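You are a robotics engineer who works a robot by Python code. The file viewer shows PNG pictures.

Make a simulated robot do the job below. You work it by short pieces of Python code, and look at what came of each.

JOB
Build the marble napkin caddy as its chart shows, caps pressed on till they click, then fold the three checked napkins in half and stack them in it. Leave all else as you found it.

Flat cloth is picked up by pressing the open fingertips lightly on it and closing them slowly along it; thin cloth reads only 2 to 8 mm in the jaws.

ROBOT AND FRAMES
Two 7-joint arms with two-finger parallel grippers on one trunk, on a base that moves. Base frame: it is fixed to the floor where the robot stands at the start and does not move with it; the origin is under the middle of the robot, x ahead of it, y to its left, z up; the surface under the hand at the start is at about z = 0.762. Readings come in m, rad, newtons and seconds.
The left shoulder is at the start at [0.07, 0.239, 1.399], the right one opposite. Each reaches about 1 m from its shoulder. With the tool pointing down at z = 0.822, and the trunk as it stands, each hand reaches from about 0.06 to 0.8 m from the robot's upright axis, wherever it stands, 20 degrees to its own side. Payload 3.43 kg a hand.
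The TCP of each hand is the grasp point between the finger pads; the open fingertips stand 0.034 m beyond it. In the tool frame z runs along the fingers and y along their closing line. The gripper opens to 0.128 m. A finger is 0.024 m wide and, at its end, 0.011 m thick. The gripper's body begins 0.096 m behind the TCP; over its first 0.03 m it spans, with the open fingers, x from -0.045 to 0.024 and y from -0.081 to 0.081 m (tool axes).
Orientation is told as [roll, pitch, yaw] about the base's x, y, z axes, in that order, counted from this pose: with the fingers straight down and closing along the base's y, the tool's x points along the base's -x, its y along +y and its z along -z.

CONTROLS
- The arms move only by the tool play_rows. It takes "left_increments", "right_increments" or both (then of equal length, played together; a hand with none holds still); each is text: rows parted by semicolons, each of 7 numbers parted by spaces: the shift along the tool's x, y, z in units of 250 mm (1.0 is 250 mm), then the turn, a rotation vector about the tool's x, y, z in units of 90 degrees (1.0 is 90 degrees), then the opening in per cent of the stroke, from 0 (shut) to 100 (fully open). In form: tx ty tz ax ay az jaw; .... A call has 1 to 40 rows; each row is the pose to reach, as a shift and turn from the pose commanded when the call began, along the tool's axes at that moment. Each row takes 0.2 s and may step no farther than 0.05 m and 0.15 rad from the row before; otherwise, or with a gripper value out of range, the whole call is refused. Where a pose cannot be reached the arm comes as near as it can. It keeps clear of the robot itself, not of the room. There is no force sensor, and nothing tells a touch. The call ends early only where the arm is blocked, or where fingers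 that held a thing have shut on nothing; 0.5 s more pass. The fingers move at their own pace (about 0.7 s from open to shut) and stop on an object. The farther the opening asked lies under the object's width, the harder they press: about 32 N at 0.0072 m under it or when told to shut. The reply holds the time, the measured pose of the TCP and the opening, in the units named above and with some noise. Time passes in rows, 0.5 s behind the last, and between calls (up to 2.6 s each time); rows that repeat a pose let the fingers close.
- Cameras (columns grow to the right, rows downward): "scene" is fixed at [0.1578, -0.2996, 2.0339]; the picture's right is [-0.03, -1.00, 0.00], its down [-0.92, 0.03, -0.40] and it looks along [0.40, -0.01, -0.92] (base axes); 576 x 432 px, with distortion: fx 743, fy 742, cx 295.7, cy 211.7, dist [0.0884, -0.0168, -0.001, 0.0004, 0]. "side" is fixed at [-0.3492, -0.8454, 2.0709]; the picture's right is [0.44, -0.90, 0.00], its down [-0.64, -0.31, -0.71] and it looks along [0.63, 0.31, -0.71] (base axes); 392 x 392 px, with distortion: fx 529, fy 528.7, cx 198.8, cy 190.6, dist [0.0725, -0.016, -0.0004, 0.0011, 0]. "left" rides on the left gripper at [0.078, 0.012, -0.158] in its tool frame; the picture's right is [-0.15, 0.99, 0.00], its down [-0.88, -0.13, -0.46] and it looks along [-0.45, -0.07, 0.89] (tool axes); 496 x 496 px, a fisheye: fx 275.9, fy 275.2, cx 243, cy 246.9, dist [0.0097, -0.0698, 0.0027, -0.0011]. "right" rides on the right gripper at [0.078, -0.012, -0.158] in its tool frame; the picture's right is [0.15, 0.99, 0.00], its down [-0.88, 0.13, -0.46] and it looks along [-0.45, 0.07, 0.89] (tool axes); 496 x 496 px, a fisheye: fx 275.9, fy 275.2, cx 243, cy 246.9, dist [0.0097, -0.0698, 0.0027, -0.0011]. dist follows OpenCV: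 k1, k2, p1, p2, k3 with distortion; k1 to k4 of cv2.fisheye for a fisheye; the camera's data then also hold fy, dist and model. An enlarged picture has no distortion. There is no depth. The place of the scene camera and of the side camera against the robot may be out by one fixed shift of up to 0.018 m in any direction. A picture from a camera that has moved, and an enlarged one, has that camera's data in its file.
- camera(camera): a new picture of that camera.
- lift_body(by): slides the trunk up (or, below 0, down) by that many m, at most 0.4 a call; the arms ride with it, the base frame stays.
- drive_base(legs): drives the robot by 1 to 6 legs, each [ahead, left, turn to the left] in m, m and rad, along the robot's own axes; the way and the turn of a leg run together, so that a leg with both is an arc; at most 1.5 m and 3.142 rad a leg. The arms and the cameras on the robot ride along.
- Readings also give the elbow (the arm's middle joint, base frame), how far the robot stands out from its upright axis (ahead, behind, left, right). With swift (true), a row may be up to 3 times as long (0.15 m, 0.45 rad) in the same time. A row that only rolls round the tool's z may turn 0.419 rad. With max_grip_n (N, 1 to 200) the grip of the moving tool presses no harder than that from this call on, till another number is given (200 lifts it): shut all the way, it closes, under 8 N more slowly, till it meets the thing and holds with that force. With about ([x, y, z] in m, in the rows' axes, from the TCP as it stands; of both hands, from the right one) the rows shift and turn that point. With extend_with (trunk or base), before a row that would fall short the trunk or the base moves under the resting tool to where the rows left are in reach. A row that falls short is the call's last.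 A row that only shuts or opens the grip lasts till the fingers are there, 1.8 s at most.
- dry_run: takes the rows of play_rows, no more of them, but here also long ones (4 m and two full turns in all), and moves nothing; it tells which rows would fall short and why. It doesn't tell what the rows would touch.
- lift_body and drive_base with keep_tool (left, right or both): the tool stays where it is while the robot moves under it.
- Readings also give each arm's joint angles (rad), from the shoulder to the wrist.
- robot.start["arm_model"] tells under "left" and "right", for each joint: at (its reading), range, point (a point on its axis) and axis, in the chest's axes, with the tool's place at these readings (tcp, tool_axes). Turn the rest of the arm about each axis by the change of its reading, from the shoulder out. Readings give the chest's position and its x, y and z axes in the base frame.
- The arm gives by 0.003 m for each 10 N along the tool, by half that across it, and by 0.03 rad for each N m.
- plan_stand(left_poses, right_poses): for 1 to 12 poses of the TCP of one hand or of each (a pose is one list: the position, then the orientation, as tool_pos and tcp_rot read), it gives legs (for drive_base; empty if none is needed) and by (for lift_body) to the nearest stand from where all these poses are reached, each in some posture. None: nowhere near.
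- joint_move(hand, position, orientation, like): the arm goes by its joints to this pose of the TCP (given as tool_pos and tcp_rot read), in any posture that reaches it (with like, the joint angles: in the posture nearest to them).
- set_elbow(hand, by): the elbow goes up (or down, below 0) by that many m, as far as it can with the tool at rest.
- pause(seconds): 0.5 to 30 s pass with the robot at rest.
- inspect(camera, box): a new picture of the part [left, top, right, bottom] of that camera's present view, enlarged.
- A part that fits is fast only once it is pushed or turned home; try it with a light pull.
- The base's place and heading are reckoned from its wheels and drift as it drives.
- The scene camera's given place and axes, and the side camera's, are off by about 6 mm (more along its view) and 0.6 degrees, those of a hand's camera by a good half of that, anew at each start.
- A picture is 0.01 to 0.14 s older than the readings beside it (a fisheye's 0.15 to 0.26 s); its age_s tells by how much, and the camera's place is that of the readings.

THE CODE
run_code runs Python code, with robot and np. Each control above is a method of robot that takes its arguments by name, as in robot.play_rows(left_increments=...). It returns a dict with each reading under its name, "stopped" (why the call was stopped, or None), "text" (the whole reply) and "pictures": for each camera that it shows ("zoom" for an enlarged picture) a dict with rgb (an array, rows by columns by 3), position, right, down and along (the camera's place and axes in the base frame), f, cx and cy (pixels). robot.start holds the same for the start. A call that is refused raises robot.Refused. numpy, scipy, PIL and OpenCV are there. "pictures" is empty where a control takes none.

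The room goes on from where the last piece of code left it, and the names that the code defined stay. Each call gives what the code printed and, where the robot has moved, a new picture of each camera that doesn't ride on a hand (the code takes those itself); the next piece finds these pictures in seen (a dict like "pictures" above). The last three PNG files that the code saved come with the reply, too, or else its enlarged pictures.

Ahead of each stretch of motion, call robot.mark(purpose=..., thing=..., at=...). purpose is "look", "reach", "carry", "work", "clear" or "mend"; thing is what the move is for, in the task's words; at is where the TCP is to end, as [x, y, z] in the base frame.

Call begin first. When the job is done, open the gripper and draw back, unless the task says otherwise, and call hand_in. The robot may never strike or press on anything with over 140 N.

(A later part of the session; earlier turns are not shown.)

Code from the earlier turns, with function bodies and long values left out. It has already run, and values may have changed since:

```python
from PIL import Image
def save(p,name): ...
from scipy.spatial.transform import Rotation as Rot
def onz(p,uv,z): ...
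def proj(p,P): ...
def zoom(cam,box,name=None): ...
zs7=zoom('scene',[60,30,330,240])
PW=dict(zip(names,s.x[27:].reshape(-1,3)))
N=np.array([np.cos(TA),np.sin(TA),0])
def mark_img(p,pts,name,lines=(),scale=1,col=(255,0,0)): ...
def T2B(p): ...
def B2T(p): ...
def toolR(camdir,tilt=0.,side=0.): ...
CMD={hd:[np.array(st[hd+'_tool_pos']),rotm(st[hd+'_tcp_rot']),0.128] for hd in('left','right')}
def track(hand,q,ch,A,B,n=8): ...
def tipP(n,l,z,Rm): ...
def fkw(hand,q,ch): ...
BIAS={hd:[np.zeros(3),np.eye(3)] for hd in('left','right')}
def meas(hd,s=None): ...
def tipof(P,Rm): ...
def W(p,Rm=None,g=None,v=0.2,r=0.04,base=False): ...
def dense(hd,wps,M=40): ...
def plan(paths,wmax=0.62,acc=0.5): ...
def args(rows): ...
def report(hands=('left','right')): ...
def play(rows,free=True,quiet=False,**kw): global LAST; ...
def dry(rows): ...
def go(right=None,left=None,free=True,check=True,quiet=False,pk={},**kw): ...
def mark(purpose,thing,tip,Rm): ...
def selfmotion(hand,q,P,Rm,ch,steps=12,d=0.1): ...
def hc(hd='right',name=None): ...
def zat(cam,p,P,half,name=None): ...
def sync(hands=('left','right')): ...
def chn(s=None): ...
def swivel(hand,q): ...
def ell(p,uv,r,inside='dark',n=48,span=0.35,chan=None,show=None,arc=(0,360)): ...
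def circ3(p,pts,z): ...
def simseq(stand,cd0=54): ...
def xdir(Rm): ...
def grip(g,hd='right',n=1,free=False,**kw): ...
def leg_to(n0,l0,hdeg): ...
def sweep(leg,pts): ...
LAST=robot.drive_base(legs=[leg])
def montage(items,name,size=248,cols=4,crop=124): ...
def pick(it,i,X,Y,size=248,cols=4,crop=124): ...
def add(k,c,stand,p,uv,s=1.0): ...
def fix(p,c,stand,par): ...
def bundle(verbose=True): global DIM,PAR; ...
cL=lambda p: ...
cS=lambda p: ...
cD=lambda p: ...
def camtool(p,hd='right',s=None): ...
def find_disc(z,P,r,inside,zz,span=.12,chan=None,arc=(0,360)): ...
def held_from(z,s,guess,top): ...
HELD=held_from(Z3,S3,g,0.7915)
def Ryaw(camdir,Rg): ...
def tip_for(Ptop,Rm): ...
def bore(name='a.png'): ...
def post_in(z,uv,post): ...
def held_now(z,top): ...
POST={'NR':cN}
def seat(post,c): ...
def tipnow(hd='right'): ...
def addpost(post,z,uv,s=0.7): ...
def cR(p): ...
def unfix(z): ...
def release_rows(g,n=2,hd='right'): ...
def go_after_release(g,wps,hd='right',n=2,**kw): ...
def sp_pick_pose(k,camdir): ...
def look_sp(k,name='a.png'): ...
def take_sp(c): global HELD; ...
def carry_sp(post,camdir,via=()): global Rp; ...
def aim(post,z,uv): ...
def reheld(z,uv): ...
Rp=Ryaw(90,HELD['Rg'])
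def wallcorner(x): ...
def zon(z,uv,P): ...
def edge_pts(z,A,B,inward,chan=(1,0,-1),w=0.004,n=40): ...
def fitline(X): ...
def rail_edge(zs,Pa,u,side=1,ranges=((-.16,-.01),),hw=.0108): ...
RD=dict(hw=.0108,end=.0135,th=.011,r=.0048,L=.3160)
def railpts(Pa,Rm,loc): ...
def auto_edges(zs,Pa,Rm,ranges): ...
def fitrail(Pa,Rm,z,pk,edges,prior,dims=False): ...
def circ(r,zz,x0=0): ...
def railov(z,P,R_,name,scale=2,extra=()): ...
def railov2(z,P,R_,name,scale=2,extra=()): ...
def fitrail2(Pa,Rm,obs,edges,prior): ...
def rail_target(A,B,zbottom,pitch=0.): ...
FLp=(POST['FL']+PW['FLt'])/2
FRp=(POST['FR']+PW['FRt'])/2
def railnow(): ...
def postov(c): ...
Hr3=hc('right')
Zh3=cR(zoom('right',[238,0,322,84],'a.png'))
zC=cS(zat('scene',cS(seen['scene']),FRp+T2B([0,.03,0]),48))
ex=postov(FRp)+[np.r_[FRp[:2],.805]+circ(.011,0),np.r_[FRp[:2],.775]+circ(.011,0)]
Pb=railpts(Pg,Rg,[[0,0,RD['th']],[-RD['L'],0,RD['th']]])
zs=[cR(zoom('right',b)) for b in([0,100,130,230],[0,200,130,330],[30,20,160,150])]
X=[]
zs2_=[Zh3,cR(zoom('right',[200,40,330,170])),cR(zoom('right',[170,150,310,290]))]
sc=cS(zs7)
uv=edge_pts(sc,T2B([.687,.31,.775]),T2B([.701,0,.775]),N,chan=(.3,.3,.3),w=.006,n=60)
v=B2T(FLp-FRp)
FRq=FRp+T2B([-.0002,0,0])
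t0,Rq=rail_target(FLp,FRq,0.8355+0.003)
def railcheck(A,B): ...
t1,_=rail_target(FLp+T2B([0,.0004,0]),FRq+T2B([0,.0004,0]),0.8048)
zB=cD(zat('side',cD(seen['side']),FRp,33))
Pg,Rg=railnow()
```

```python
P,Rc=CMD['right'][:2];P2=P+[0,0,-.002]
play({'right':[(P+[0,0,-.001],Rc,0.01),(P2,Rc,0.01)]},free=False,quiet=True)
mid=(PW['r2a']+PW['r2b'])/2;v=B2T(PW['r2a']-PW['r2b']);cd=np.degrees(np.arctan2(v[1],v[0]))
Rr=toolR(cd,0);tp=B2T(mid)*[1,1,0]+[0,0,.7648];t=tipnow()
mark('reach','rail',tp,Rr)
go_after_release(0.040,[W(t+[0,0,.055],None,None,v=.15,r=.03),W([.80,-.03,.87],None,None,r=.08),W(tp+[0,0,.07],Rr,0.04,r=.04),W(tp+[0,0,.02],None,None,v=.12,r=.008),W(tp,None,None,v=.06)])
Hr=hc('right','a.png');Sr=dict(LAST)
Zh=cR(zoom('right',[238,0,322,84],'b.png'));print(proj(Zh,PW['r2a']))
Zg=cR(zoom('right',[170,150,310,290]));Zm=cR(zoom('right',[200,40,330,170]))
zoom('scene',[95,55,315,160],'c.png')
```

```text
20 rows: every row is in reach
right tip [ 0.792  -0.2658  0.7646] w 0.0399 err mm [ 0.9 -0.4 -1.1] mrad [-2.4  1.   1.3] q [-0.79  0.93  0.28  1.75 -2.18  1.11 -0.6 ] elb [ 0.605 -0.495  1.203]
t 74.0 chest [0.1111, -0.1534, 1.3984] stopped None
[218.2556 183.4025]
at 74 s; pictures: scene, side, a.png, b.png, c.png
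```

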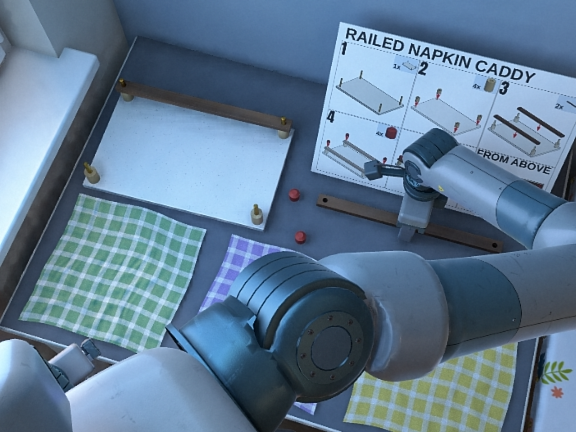

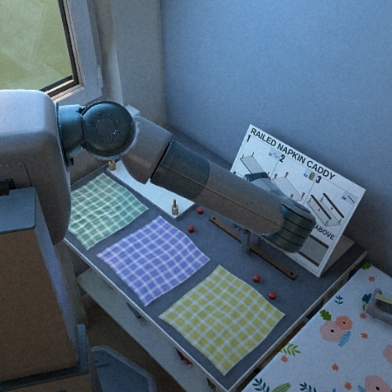

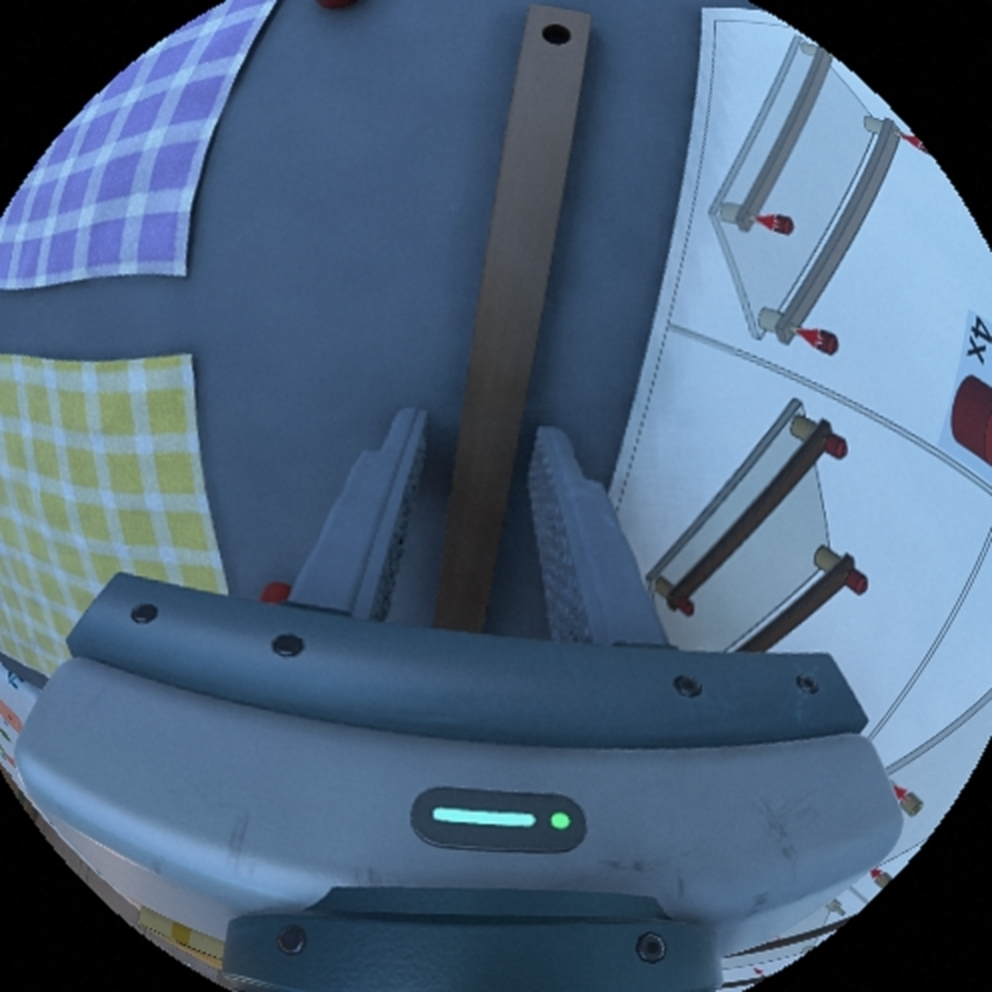

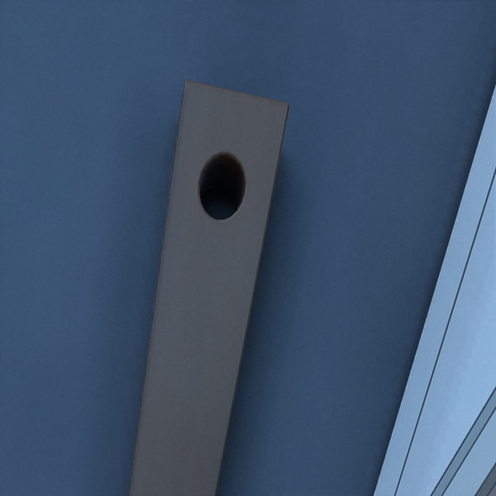

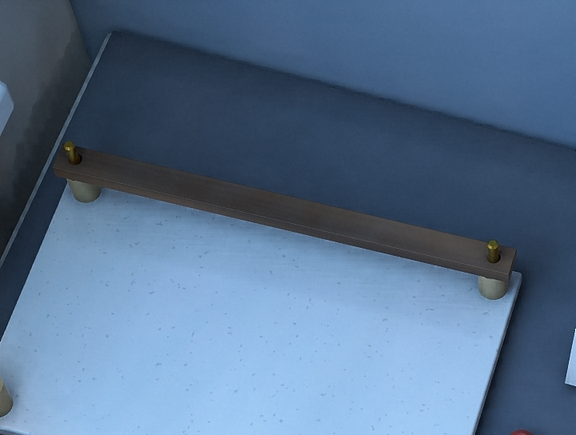

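```python
P,Rc=CMD['right'][:2];P2=P+0.0012*Rc[:,1]
play({'right':[(P2,Rc,0.03),(P2,Rc,0.01),(P2,Rc,0.01)]},free=False)
P1,R1=meas('right');Zh=cR(zoom('right',[238,0,322,84]))
c,rad,er=find_disc(Zh,onz(Zh,(215,186),.774),0.0048,'dark',.774,span=.2);print(B2T(c),rad,er,proj(Zh,c))
Zg=cR(zoom('right',[170,150,310,290]));Zm=cR(zoom('right',[200,40,330,170]))
fe=rail_edge([Zh,Zm,Zg],c,toolR(cd)[:,0],1,((-.225,-.18),(-.14,.01)));print(fe)
RH=dict(p=R1.T@(c-P1),R=R1.T@toolR(fe[2]));print(RH['p'],np.degrees(Rot.from_matrix(RH['R']).as_rotvec()))
Pg,Rg=railnow();railov(Zh,Pg,Rg,'c.png',1)
NLp=(POST['NL']+PW['NLt'])/2;NRp=(POST['NR']+PW['NRt'])/2
tp,Rq=rail_target(NLp,NRp,0.8355+0.007);print(tp);t=tipnow();mark('carry','rail',tp-[0,0,.038],Rq)
go(right=[W(t+[-.005,0,.098],None,None,v=.18,r=.03),W(tp+[0,0,.016],Rq,None,r=.012),W(tp,None,None,v=.05)])
Pg,Rg=railnow();Hr3=hc('right');railov(cR(zoom('right',[238,0,322,84])),Pg,Rg,'a.png',1.5,postov(NLp))
zA=cS(zat('scene',cS(seen['scene']),Pg,48));railov(zA,Pg,Rg,'b.png',1.3,postov(NLp))
zB=cD(zat('side',cD(seen['side']),NRp,33));railov2(zB,Pg,Rg,'c.png',2,postov(NRp))
```

```text
right tip [ 0.7933 -0.2655  0.7643] w 0.0211 err mm [ 0.9 -0.1 -1.4] mrad [-2.4  1.   1.3] q [-0.79  0.94  0.28  1.75 -2.17  1.11 -0.6 ] elb [ 0.606 -0.495  1.203]
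t 74.9 chest [0.1111, -0.1534, 1.3984] stopped None
[ 0.7891 -0.1079  0.774 ] 0.004844695420185177 0.00019976045529270436 [210.9228 181.4252]
(np.float64(0.802441576890458), np.float64(-0.2154828976243136), np.float64(91.13885527908386), np.float64(2.7991702005278557e-05))
[ 0.1576 -0.0007  0.0237] [0.1148 0.2291 0.088 ]
[0.7086 0.1576 0.8453]
17 rows: every row is in reach
right tip [0.7092 0.1574 0.8456] w 0.0211 err mm [ 1.6 -0.8 -0.8] mrad [4.5 3.3 0.2] q [ 0.4   0.7  -0.61  1.78 -2.35  1.7  -0.  ] elb [ 0.696 -0.182  1.096]
t 78.7 chest [0.112, -0.1514, 1.3991] stopped None
at 79 s; pictures: scene, side, a.png, b.png, c.png
```

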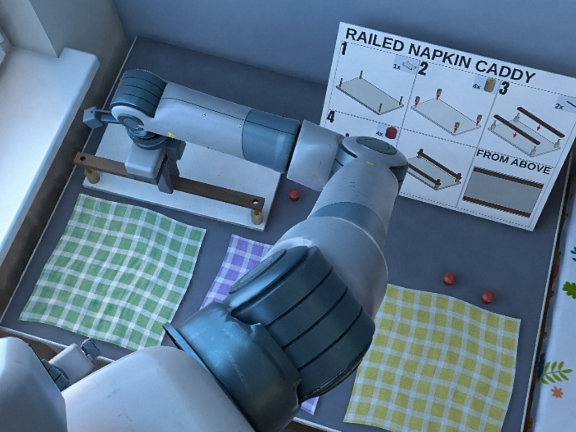

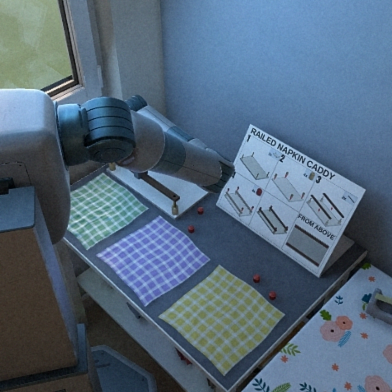

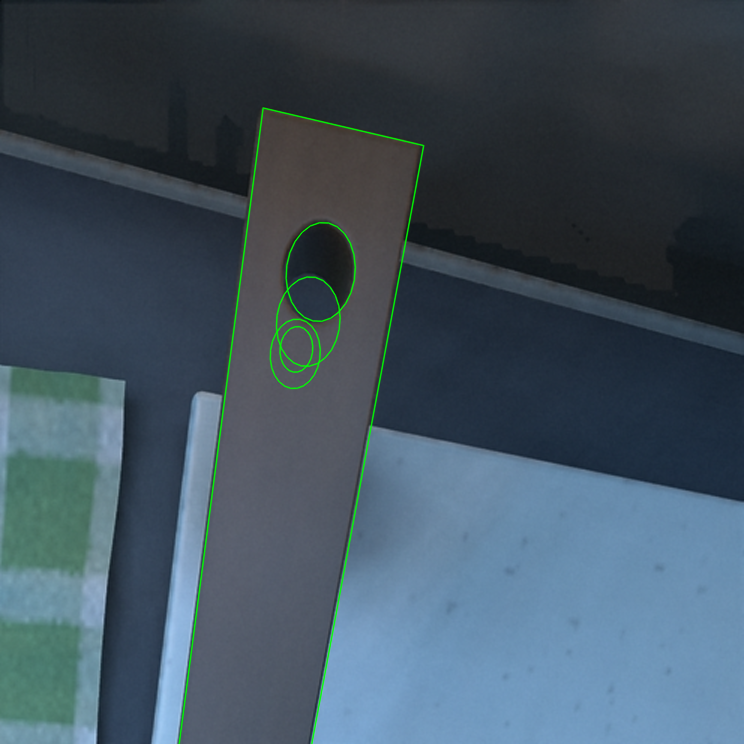

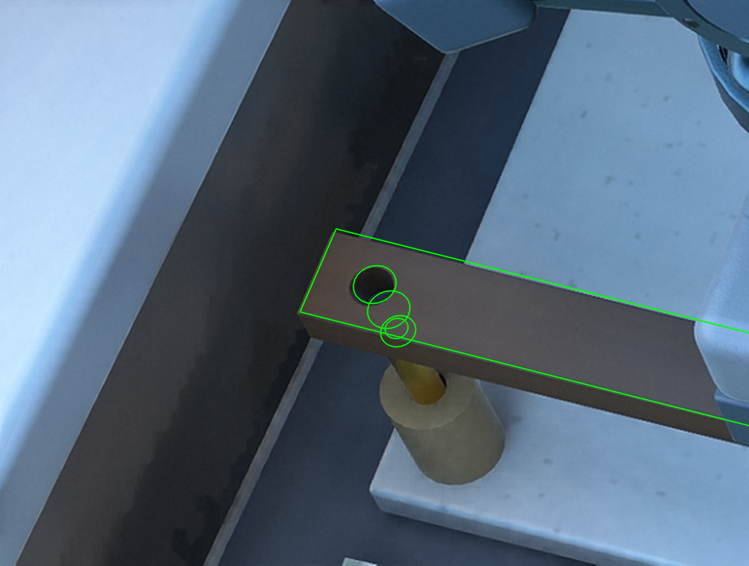

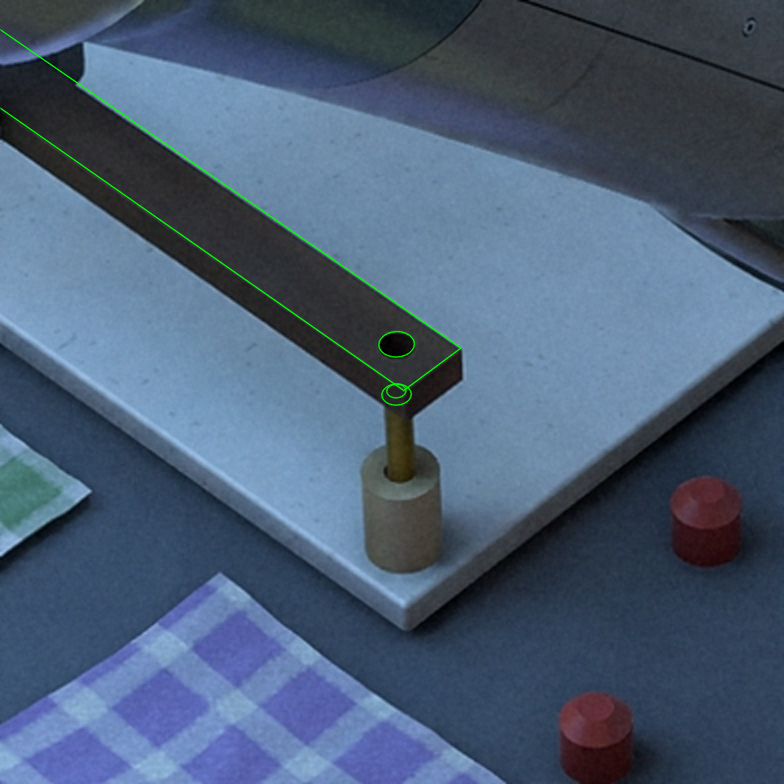

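```python
t0,Rq=rail_target(NLp,NRp,0.8355+0.003);t1,_=rail_target(NLp,NRp,0.826)
go(right=[W(t0,Rq,None,v=.02,r=.001),W(t1,None,None,v=.02)],free=False)
Pg,Rg=railnow()
zA=cS(zat('scene',cS(seen['scene']),Pg,48));railov(zA,Pg,Rg,'b.png',1,postov(NLp))
zB=cD(zat('side',cD(seen['side']),NRp,33));railov2(zB,Pg,Rg,'c.png',1.5,postov(NRp))
```

```text
5 rows: every row is in reach
right tip [0.709  0.1579 0.8285] w 0.0211 err mm [ 2.  -0.5 -1. ] mrad [ 3.4  5.2 -0.9] q [ 0.4   0.68 -0.62  1.74 -2.37  1.67 -0.02] elb [ 0.692 -0.18   1.092]
t 80.2 chest [0.112, -0.1513, 1.3991] stopped None
at 80 s; pictures: scene, side, b.png, c.png
```

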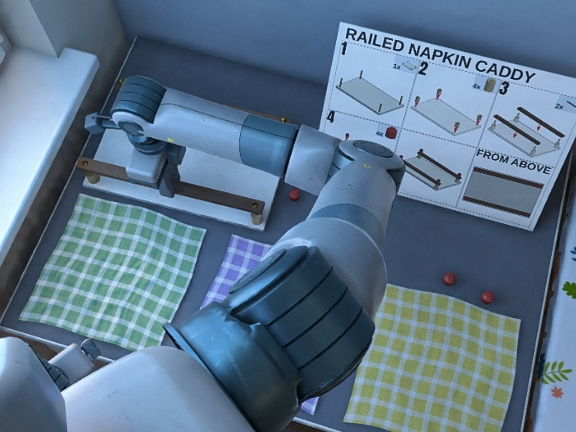

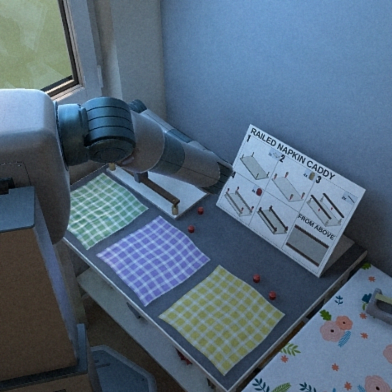

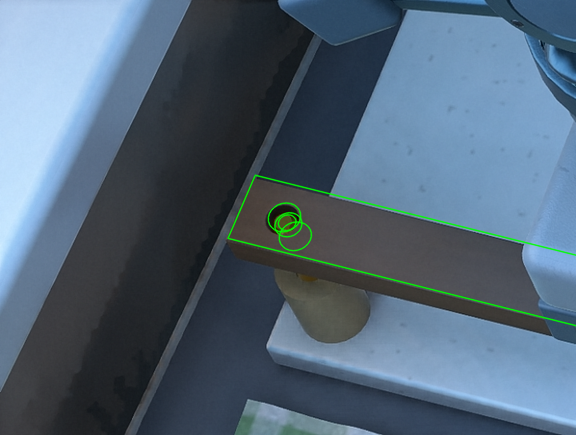

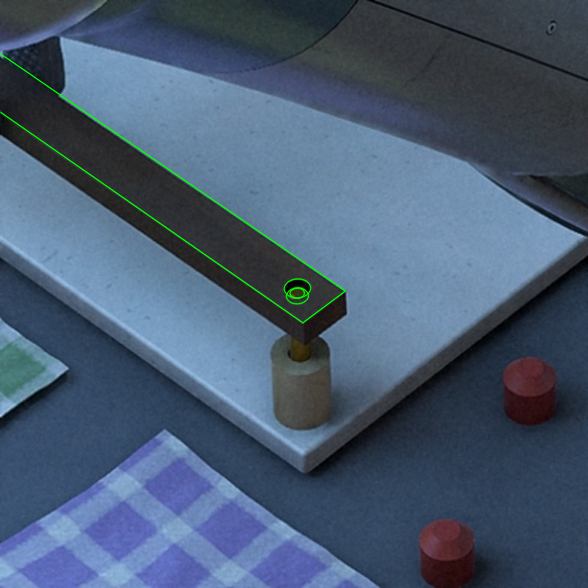

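```python
t1,_=rail_target(NLp,NRp,0.8038)
go(right=[W(t1,None,None,v=.04)],free=False)
Pg,Rg=railnow();zB=cD(zat('side',cD(seen['side']),NRp,33));railov2(zB,Pg,Rg,'c.png',1.5,postov(NRp))
CT=11
def cap_pick_pose(k,camdir):
    Rm=toolR(camdir,CT);return B2T(PW[k])*[1,1,0]+[0,0,.7665]+0.001*xdir(Rm),Rm
tp,Rs=cap_pick_pose('cap2',90);t=tipnow()
mark('reach','cap',tp,Rs)
go_after_release(0.040,[W(t+[0,0,.055],None,None,v=.15,r=.03),W(tp+[0,0,.095],Rs,0.04,r=.04),W(tp+[0,0,.025],None,None,v=.12,r=.008),W(tp,None,None,v=.06)])
Hc=hc('right','a.png');Zc=cR(zat('right',Hc,PW['cap2'],42,'b.png'));print(proj(Zc,PW['cap2']))
```

```text
4 rows: every row is in reach
right tip [0.7089 0.1582 0.8081] w 0.0211 err mm [ 1.9 -0.1  0.8] mrad [3.5 3.2 1.1] q [ 0.39  0.67 -0.64  1.7  -2.39  1.62 -0.04] elb [ 0.687 -0.18   1.087]
t 81.2 chest [0.1118, -0.1513, 1.3991] stopped None
16 rows: every row is in reach
right tip [ 0.7079 -0.0843  0.767 ] w 0.0399 err mm [ 1.7 -0.5 -0.2] mrad [2.5 1.3 3.2] q [-0.44  1.1  -0.32  1.97 -2.35  0.92 -0.01] elb [ 0.68  -0.428  1.203]
t 85.1 chest [0.1114, -0.1529, 1.3995] stopped None
[224.7684 252.8472]
at 85 s; pictures: scene, side, c.png, a.png, b.png
```

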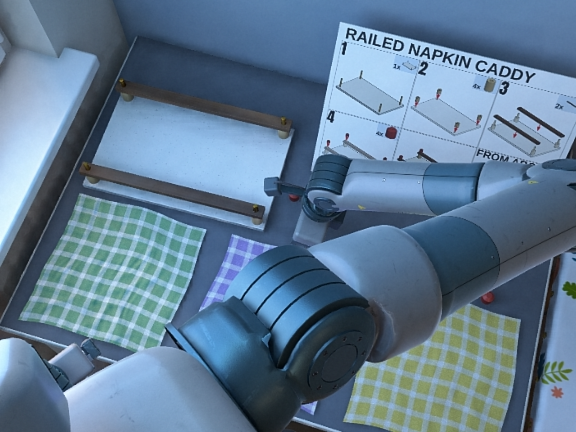

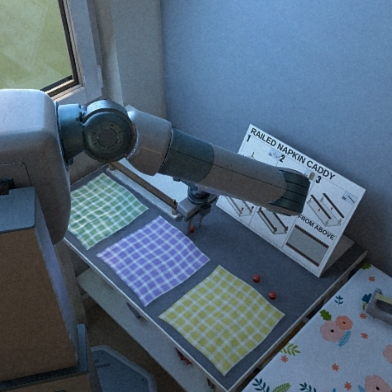

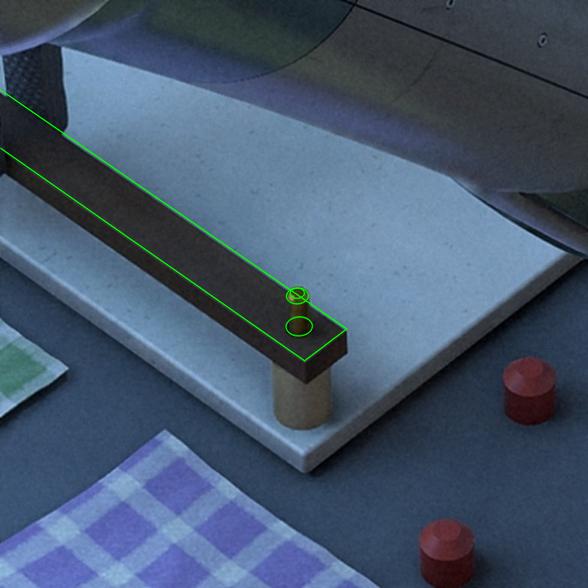

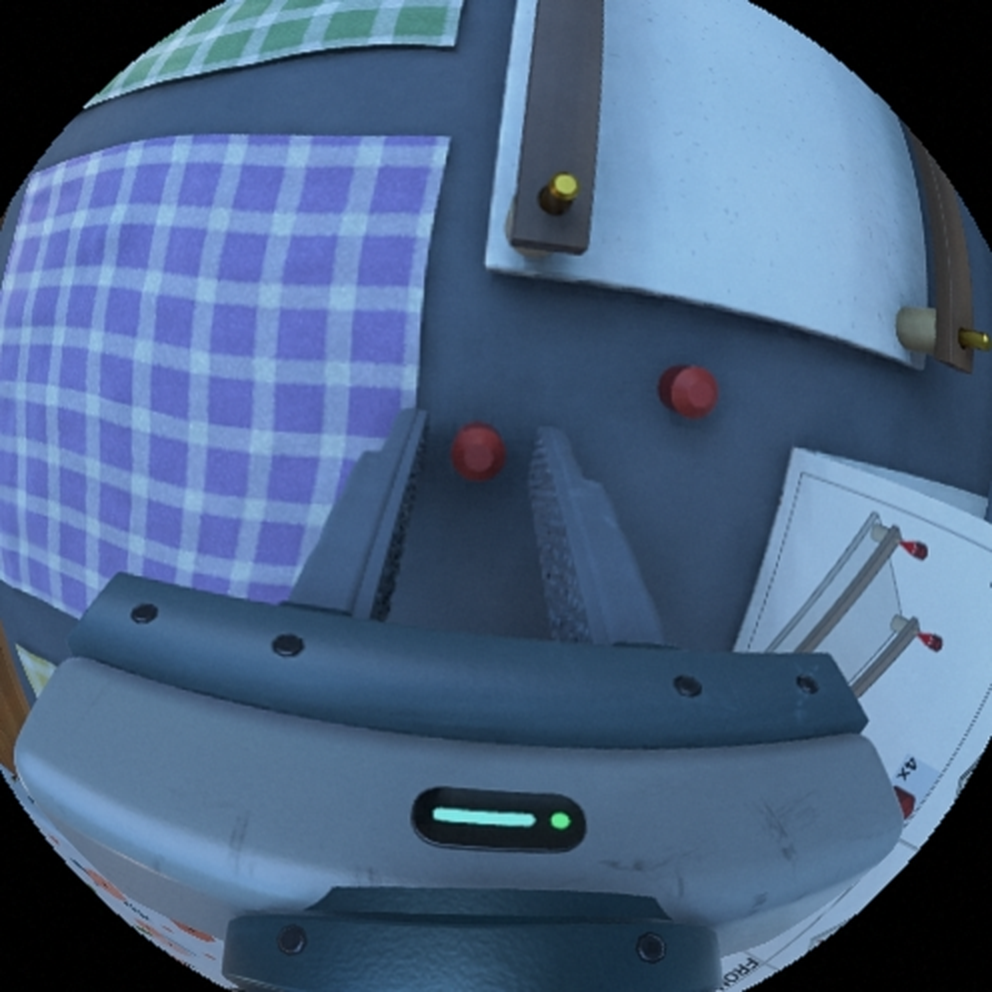

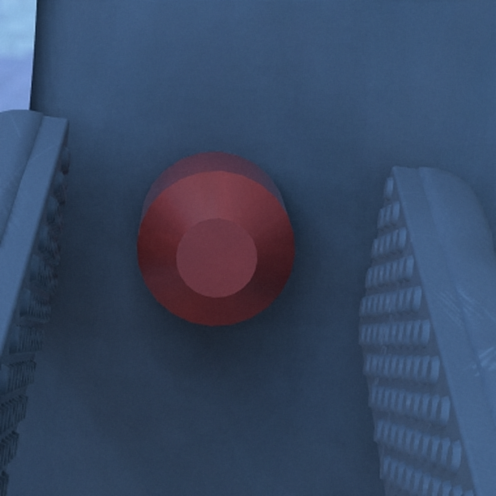

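```python
RED=[1.0,-0.5,-0.5];ZSH=0.776
def cap_sh(z,guess,zz,arc=(0,200)):
    uv=proj(z,guess);rp=np.linalg.norm(proj(z,guess+0.01*z['right'])-uv)
    for sp in(.3,.1,.06):
        pts=ell(z,uv,rp,'bright',span=sp,chan=RED,arc=arc);c,rad,e=circ3(z,pts,zz);uv=proj(z,c)
    return c,rad,e
c,rad,e=cap_sh(Zc,onz(Zc,(216,248),ZSH),ZSH,(-10,190));print(B2T(c),rad,e,proj(Zc,c))
Zp=cR(zat('right',Hc,NRp,42,'c.png'));print('NR px',proj(Zp,NRp))
def take_cap(c):
    global HELD
    P,Rm=meas('right');d=Rm.T@(c-P)-[0.001,-0.0003,0];v=d[0]*T2B(xdir(Rm))+d[1]*Rm[:,1];v[2]=0;print('corr',B2T(v))
    P2=CMD['right'][0]+v;Rc=CMD['right'][1]
    play({'right':[(P2,Rc,0.031),(P2,Rc,0.008),(P2,Rc,0.008)]},free=False)
    p=hc('right');z=cR(zat('right',p,c,42,'b.png'));c2,rad,e=cap_sh(z,c,ZSH,(20,160));P,Rm=meas('right')
    HELD=dict(top=Rm.T@(c2-P),Rg=Rm,grip=(c2[2]-tipof(P,Rm)[2]));print('held',B2T(c2),rad,e,HELD['top'],proj(z,c2))
HB=ZSH-0.762
def carry_cap(pp,camdir,via=(),back=(0,0,0)):
    global Rp
    Rp=Ryaw(camdir,HELD['Rg']);tp=tip_for(np.r_[pp[:2],0.8358+HB+0.006],Rp);t=tipnow();mark('carry','cap',tp-[0,0,.024],Rp)
    go(right=[W(t+[0,0,.10],BIAS['right'][1]@CMD['right'][1],None,r=.04)]+list(via)+[W(tp+[0,0,.018]+back,Rp,None,r=.012),W(tp,None,None,v=.05)])
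    return capview(pp)
def capview(pp,side=True):
    P,Rm=meas('right');sh=P+Rm@HELD['top'];p=hc('right');z=cR(zat('right',p,sh,42))
    c2,rad,e=cap_sh(z,sh,sh[2],(20,160));print('cap',B2T(sh),'seen shift mm',(B2T(c2-sh)*1000).round(2),round(rad,5),round(e,5),'post',B2T(pp))
    ls=[sh+circ(.01,0),sh+circ(.01,-HB)]+postov(pp);mark_img(z,[],'a.png',ls,1.3)
    zA=cS(zat('scene',cS(seen['scene']),pp,48));mark_img(zA,[],'b.png',ls[:2],1.3)
    zB=cD(zat('side',cD(seen['side']),pp,33));mark_img(zB,[],'c.png',ls[:2],2)
    return z,c2
take_cap(c)
save(Zp,'np.png')
z,c2=carry_cap(NRp,90)
```

```text
[ 0.7068 -0.086   0.776 ] 0.009892506841725372 1.5927031211047417e-05 [215.721  249.2742]
NR px [201.7945 303.0629]
corr [-0.0008 -0.001   0.    ]
right tip [ 0.707  -0.0848  0.7668] w 0.0191 err mm [ 1.6  0.  -0.4] mrad [2.5 3.3 3.6] q [-0.44  1.1  -0.32  1.97 -2.35  0.92 -0.  ] elb [ 0.68  -0.428  1.203]
t 85.9 chest [0.1113, -0.1528, 1.3995] stopped None
held [ 0.7064 -0.0866  0.776 ] 0.010154141881802085 1.9761323699845658e-05 [-0.0001 -0.0006  0.0246] [224.9063 258.0581]
8 rows: every row is in reach
right tip [0.7148 0.002  0.8459] w 0.0191 err mm [ 1.4  0.1 -0.9] mrad [ 2.5  1.3 -3.3] q [-0.16  1.08 -0.34  2.09 -2.27  1.22  0.07] elb [ 0.705 -0.38   1.187]
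t 88.0 chest [0.1116, -0.1525, 1.3995] stopped None
cap [0.7142 0.0001 0.8551] seen shift mm [ 0.24 -0.06  0.  ] 0.01014 2e-05 post [ 0.7144 -0.0005  0.836 ]
at 88 s; pictures: scene, side, a.png, b.png, c.png
```

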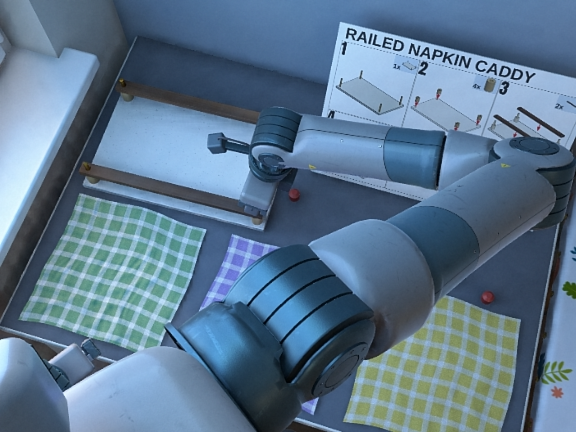

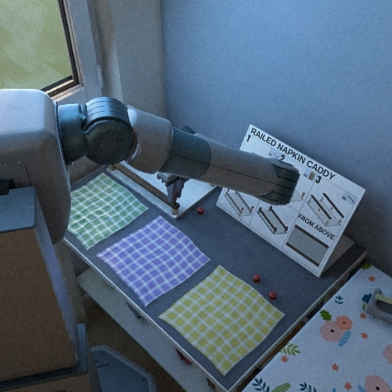

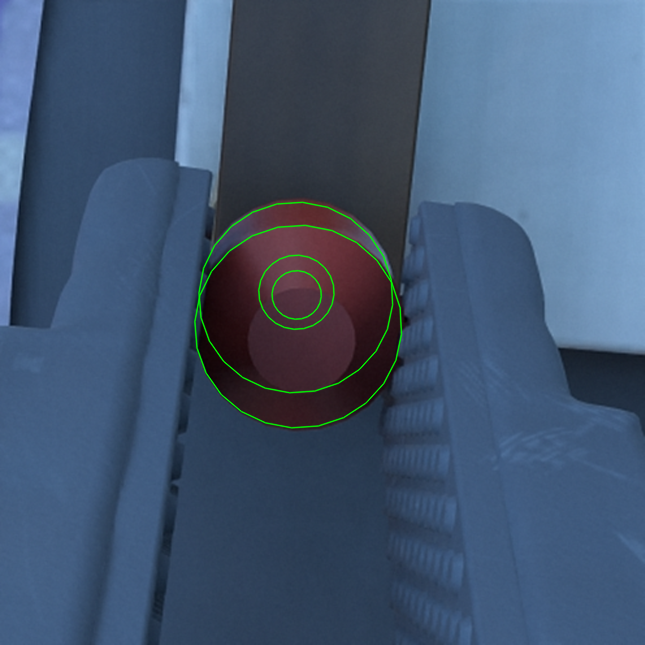

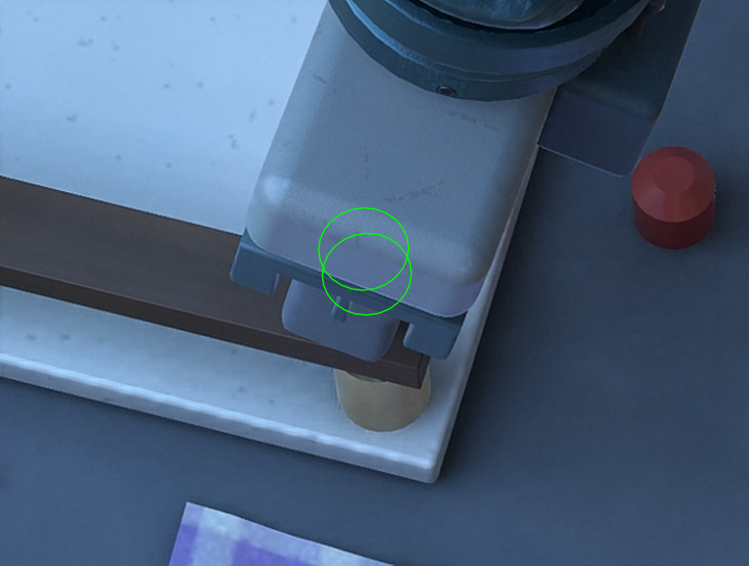

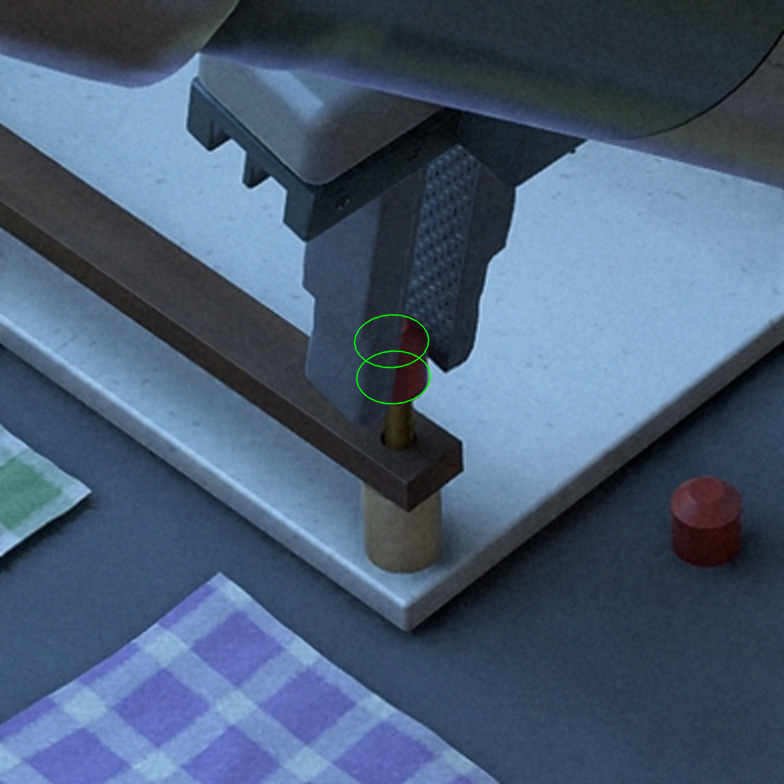

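```python
mark_img(Zp,[],'a.png',postov(NRp),2)
```

```text
at 88 s; pictures: a.png
```

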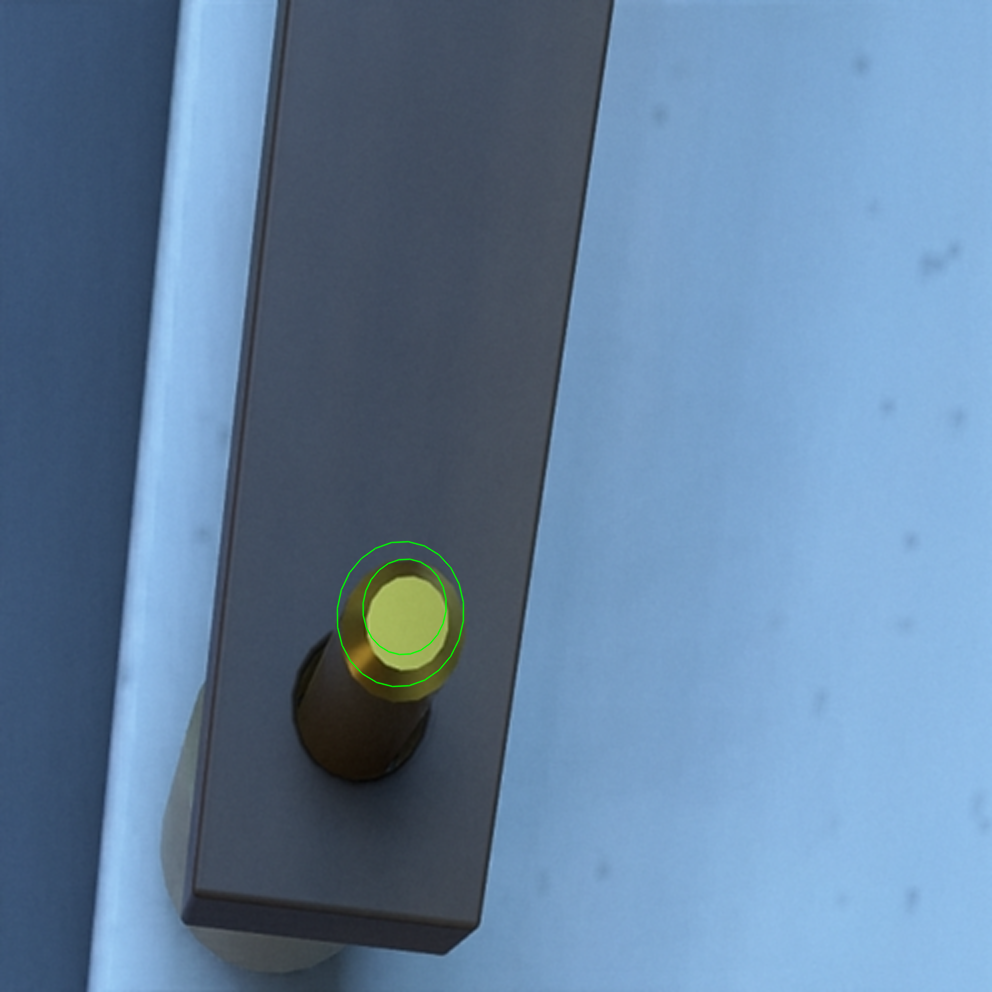

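```python
def capz():
    P,Rm=meas('right');return (P+Rm@HELD['top'])[2]-HB
def cap_down(pp,c2,zend):
    P,Rm=meas('right');HELD['top']=Rm.T@(c2-P)
    t0=tip_for(np.r_[pp[:2],0.8358+HB+0.002],Rp);t1=tip_for(np.r_[pp[:2],zend+HB],Rp);mark('work','cap',t1,Rp)
    go(right=[W(t0,Rp,None,v=.02,r=.001),W(t1,None,None,v=.02)],free=False);print('cap bottom',capz())
NRq=NRp+T2B([0,-.0003,0])
cap_down(NRq,c2,0.8165)
z,c3=capview(NRq)
```

```text
7 rows: every row is in reach
right tip [0.7157 0.0012 0.827 ] w 0.0191 err mm [2.2 0.  4.8] mrad [ 6.5 -1.6 -3.5] q [-0.16  1.06 -0.36  2.04 -2.29  1.19  0.03] elb [ 0.699 -0.379  1.177]
t 89.7 chest [0.1099, -0.1526, 1.3997] stopped None
cap bottom 0.8222171448772644
cap [ 0.7153 -0.0008  0.8362] seen shift mm [-0.02 -0.28  0.  ] 0.01023 3e-05 post [ 0.7144 -0.0008  0.836 ]
at 90 s; pictures: scene, side, a.png, b.png, c.png
```

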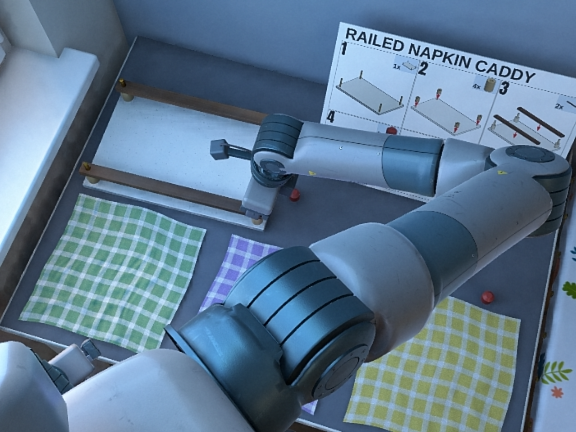

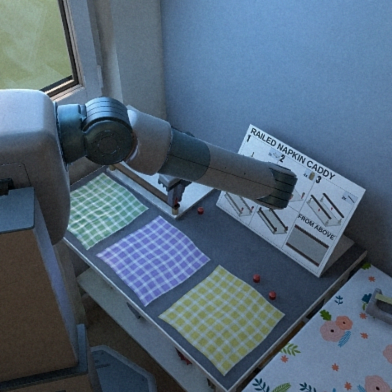

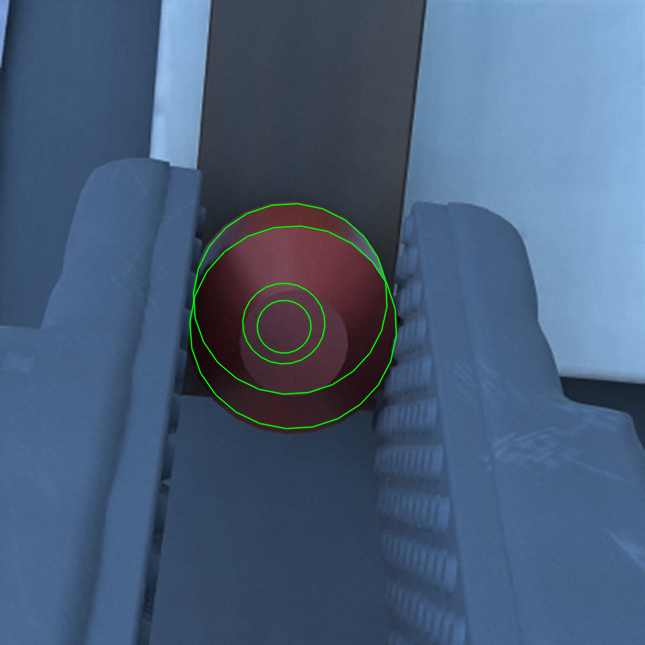

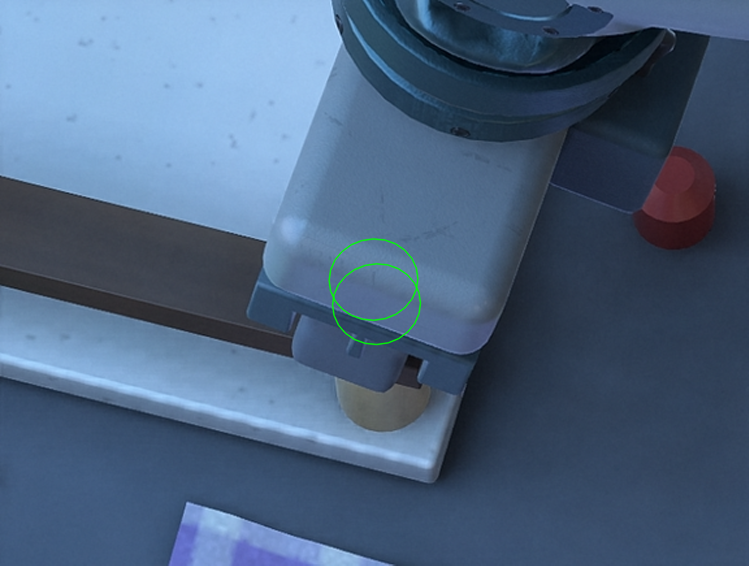

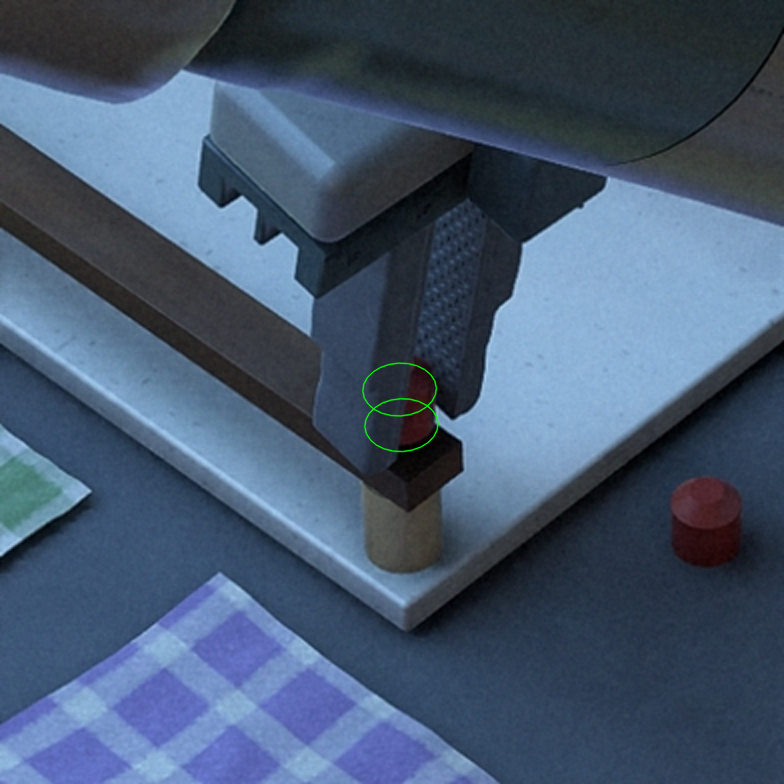

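```python
def push(dz,n=4,dn=0,g=None,**kw):
    P,Rc,g0=CMD['right'];g=g0 if g is None else g
    r=play({'right':[(P+(np.array([0,0,dz])+dn*N)*(i+1)/n,Rc,g) for i in range(n)]},free=False,**kw);print('cap bottom',capz());return r
push(-0.007,4,-0.0005)
z,c3=capview(NRq)
```

```text
right tip [0.7158 0.0018 0.8208] w 0.0191 err mm [2.8 0.6 5.5] mrad [ 8.5 -1.6 -2.5] q [-0.17  1.05 -0.37  2.03 -2.3   1.18  0.03] elb [ 0.697 -0.378  1.174]
t 90.9 chest [0.1101, -0.1523, 1.3996] stopped None
cap bottom 0.8159264016853242
cap [ 0.7153 -0.0002  0.8299] seen shift mm [ 0.39 -2.96  0.  ] 0.01055 3e-05 post [ 0.7144 -0.0008  0.836 ]
at 91 s; pictures: scene, side, a.png, b.png, c.png
```

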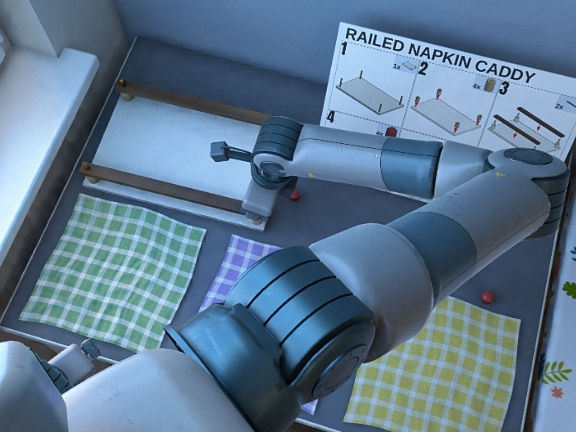

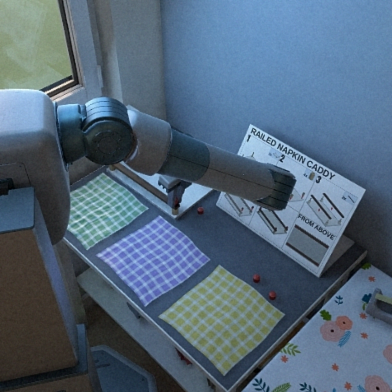

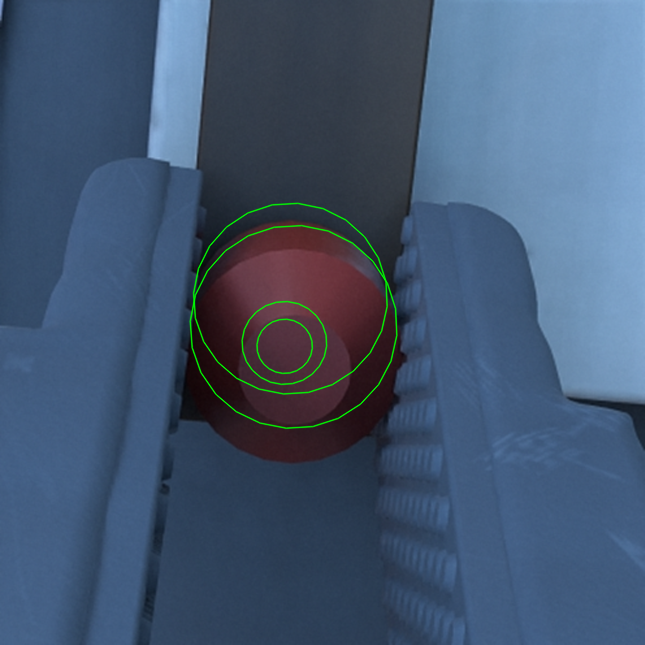

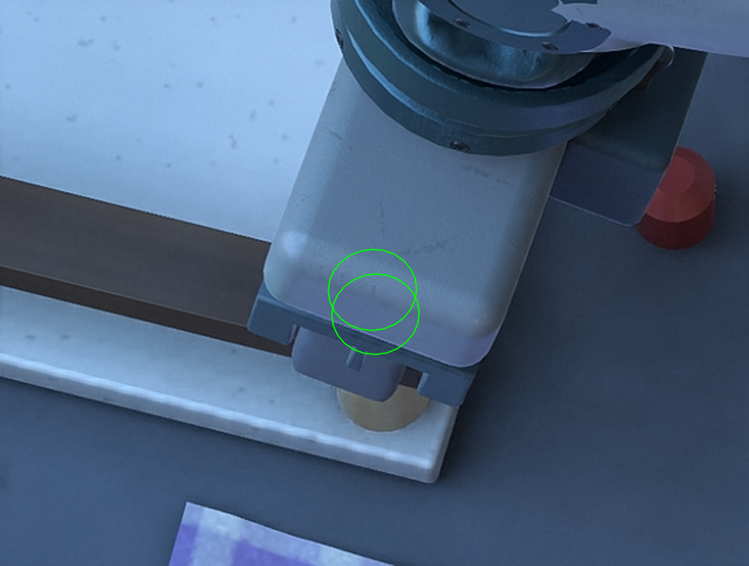

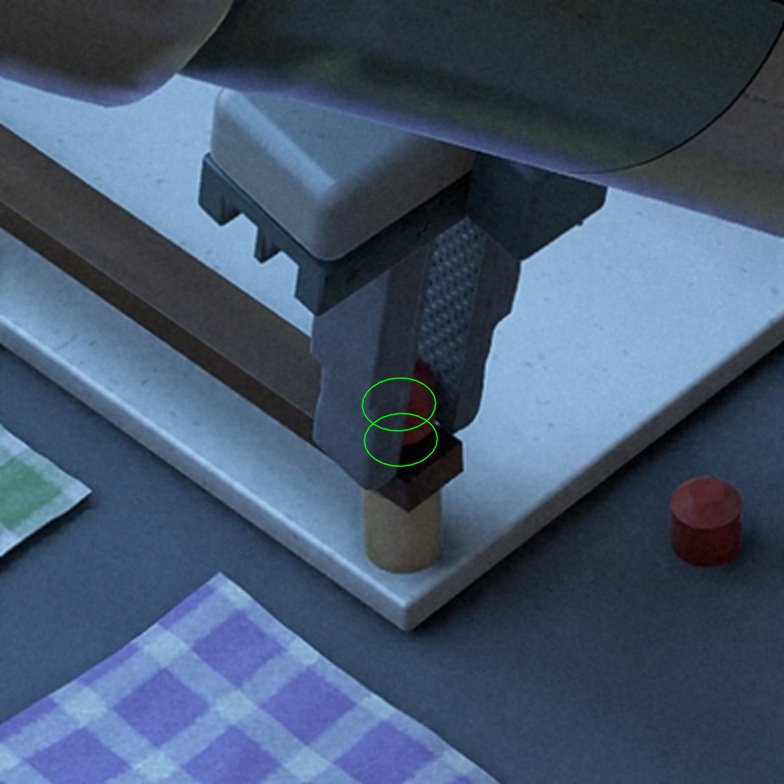

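```python
Rv=toolR(90,0);c0=B2T(NRq)
def seq_rows(segs,hd='right'):
    "segs: list of waypoint lists or ('g',width,n); returns joined rows without moving"
    keep=list(CMD[hd]);rows=[]
    for s in segs:
        r=[(CMD[hd][0],CMD[hd][1],s[1])]*s[2] if s[0]=='g' else plan({hd:s})[hd]
        rows+=r;CMD[hd]=list(r[-1])
    CMD[hd]=keep;return {hd:rows}
t=tipnow();mark('work','cap',[c0[0],c0[1],.837],Rv)
rows=seq_rows([[W(t+[0,0,.006],None,0.028,v=.05)],[W([c0[0],c0[1],.849],None,0.028,v=.1,r=.002),W([c0[0],c0[1],.856],Rv,0.0,v=.03)],('g',0,1),[W([c0[0],c0[1],.846],None,0,v=.04)]])
dry(rows);play(rows)
def capside(pp,name='c.png'):
    zB=cD(zat('side',cD(seen['side']),pp,33));mark_img(zB,[],name,[np.r_[pp[:2],.8175]+circ(.01,0)],2);return zB
zB=capside(NRq);cR(zoom('right',[197,188,281,272],'a.png'));
```

```text
9 rows: every row is in reach
STOPPED t: 92.7
left_tool_pos: [0.3802, 0.0781, 0.8776]
left_tcp_rot: [0.018, -0.384, 0.672]
left_gripper_width: 0.128
left_joint angles: [0.414, 0.3, -1.396, 2.152, 0.08, -1.873, 1.422]
left_elbow: [0.088, 0.261, 1.019]
right_tool_pos: [0.6751, -0.2334, 0.8874]
right_tcp_rot: [-0.002, -0.005, -1.902]
right_gripper_width: 0.0
right_joint angles: [0.035, 1.021, -0.454, 2.059, -2.244, 1.517, 0.084]
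right_elbow: [0.566, -0.551, 1.165]
right joints allow a turn about the tool's z of: [3.491, -3.316]
trunk travel left (down, up): [-0.88, 0.06]
robot x, y, heading: [0.1084, -0.1531, 0.681]
stands out: [0.48, 0.3, 0.41, 0.69]
chest position: [0.1122, -0.1521, 1.3996]
chest axes: [[0.7798, 0.626, -0.0026], [-0.626, 0.7799, 0.0017], [0.0031, 0.0003, 1.0]]
stopped in row 8 (right hand): the held thing left the tool; the commanded pose is now the measured one
right tip [ 0.7142 -0.0011  0.8534] w 0.0 err mm [1.3 0.  6.5] mrad [-2.5  3.3 -3. ] q [ 0.04  1.02 -0.45  2.06 -2.24  1.52  0.08] elb [ 0.715 -0.337  1.165]
t 92.7 chest [0.1122, -0.1521, 1.3996] stopped stopped in row 8 (right hand): the held thing left the tool; the commanded pose is now the measured one
at 93 s; pictures: scene, side, c.png, a.png
```

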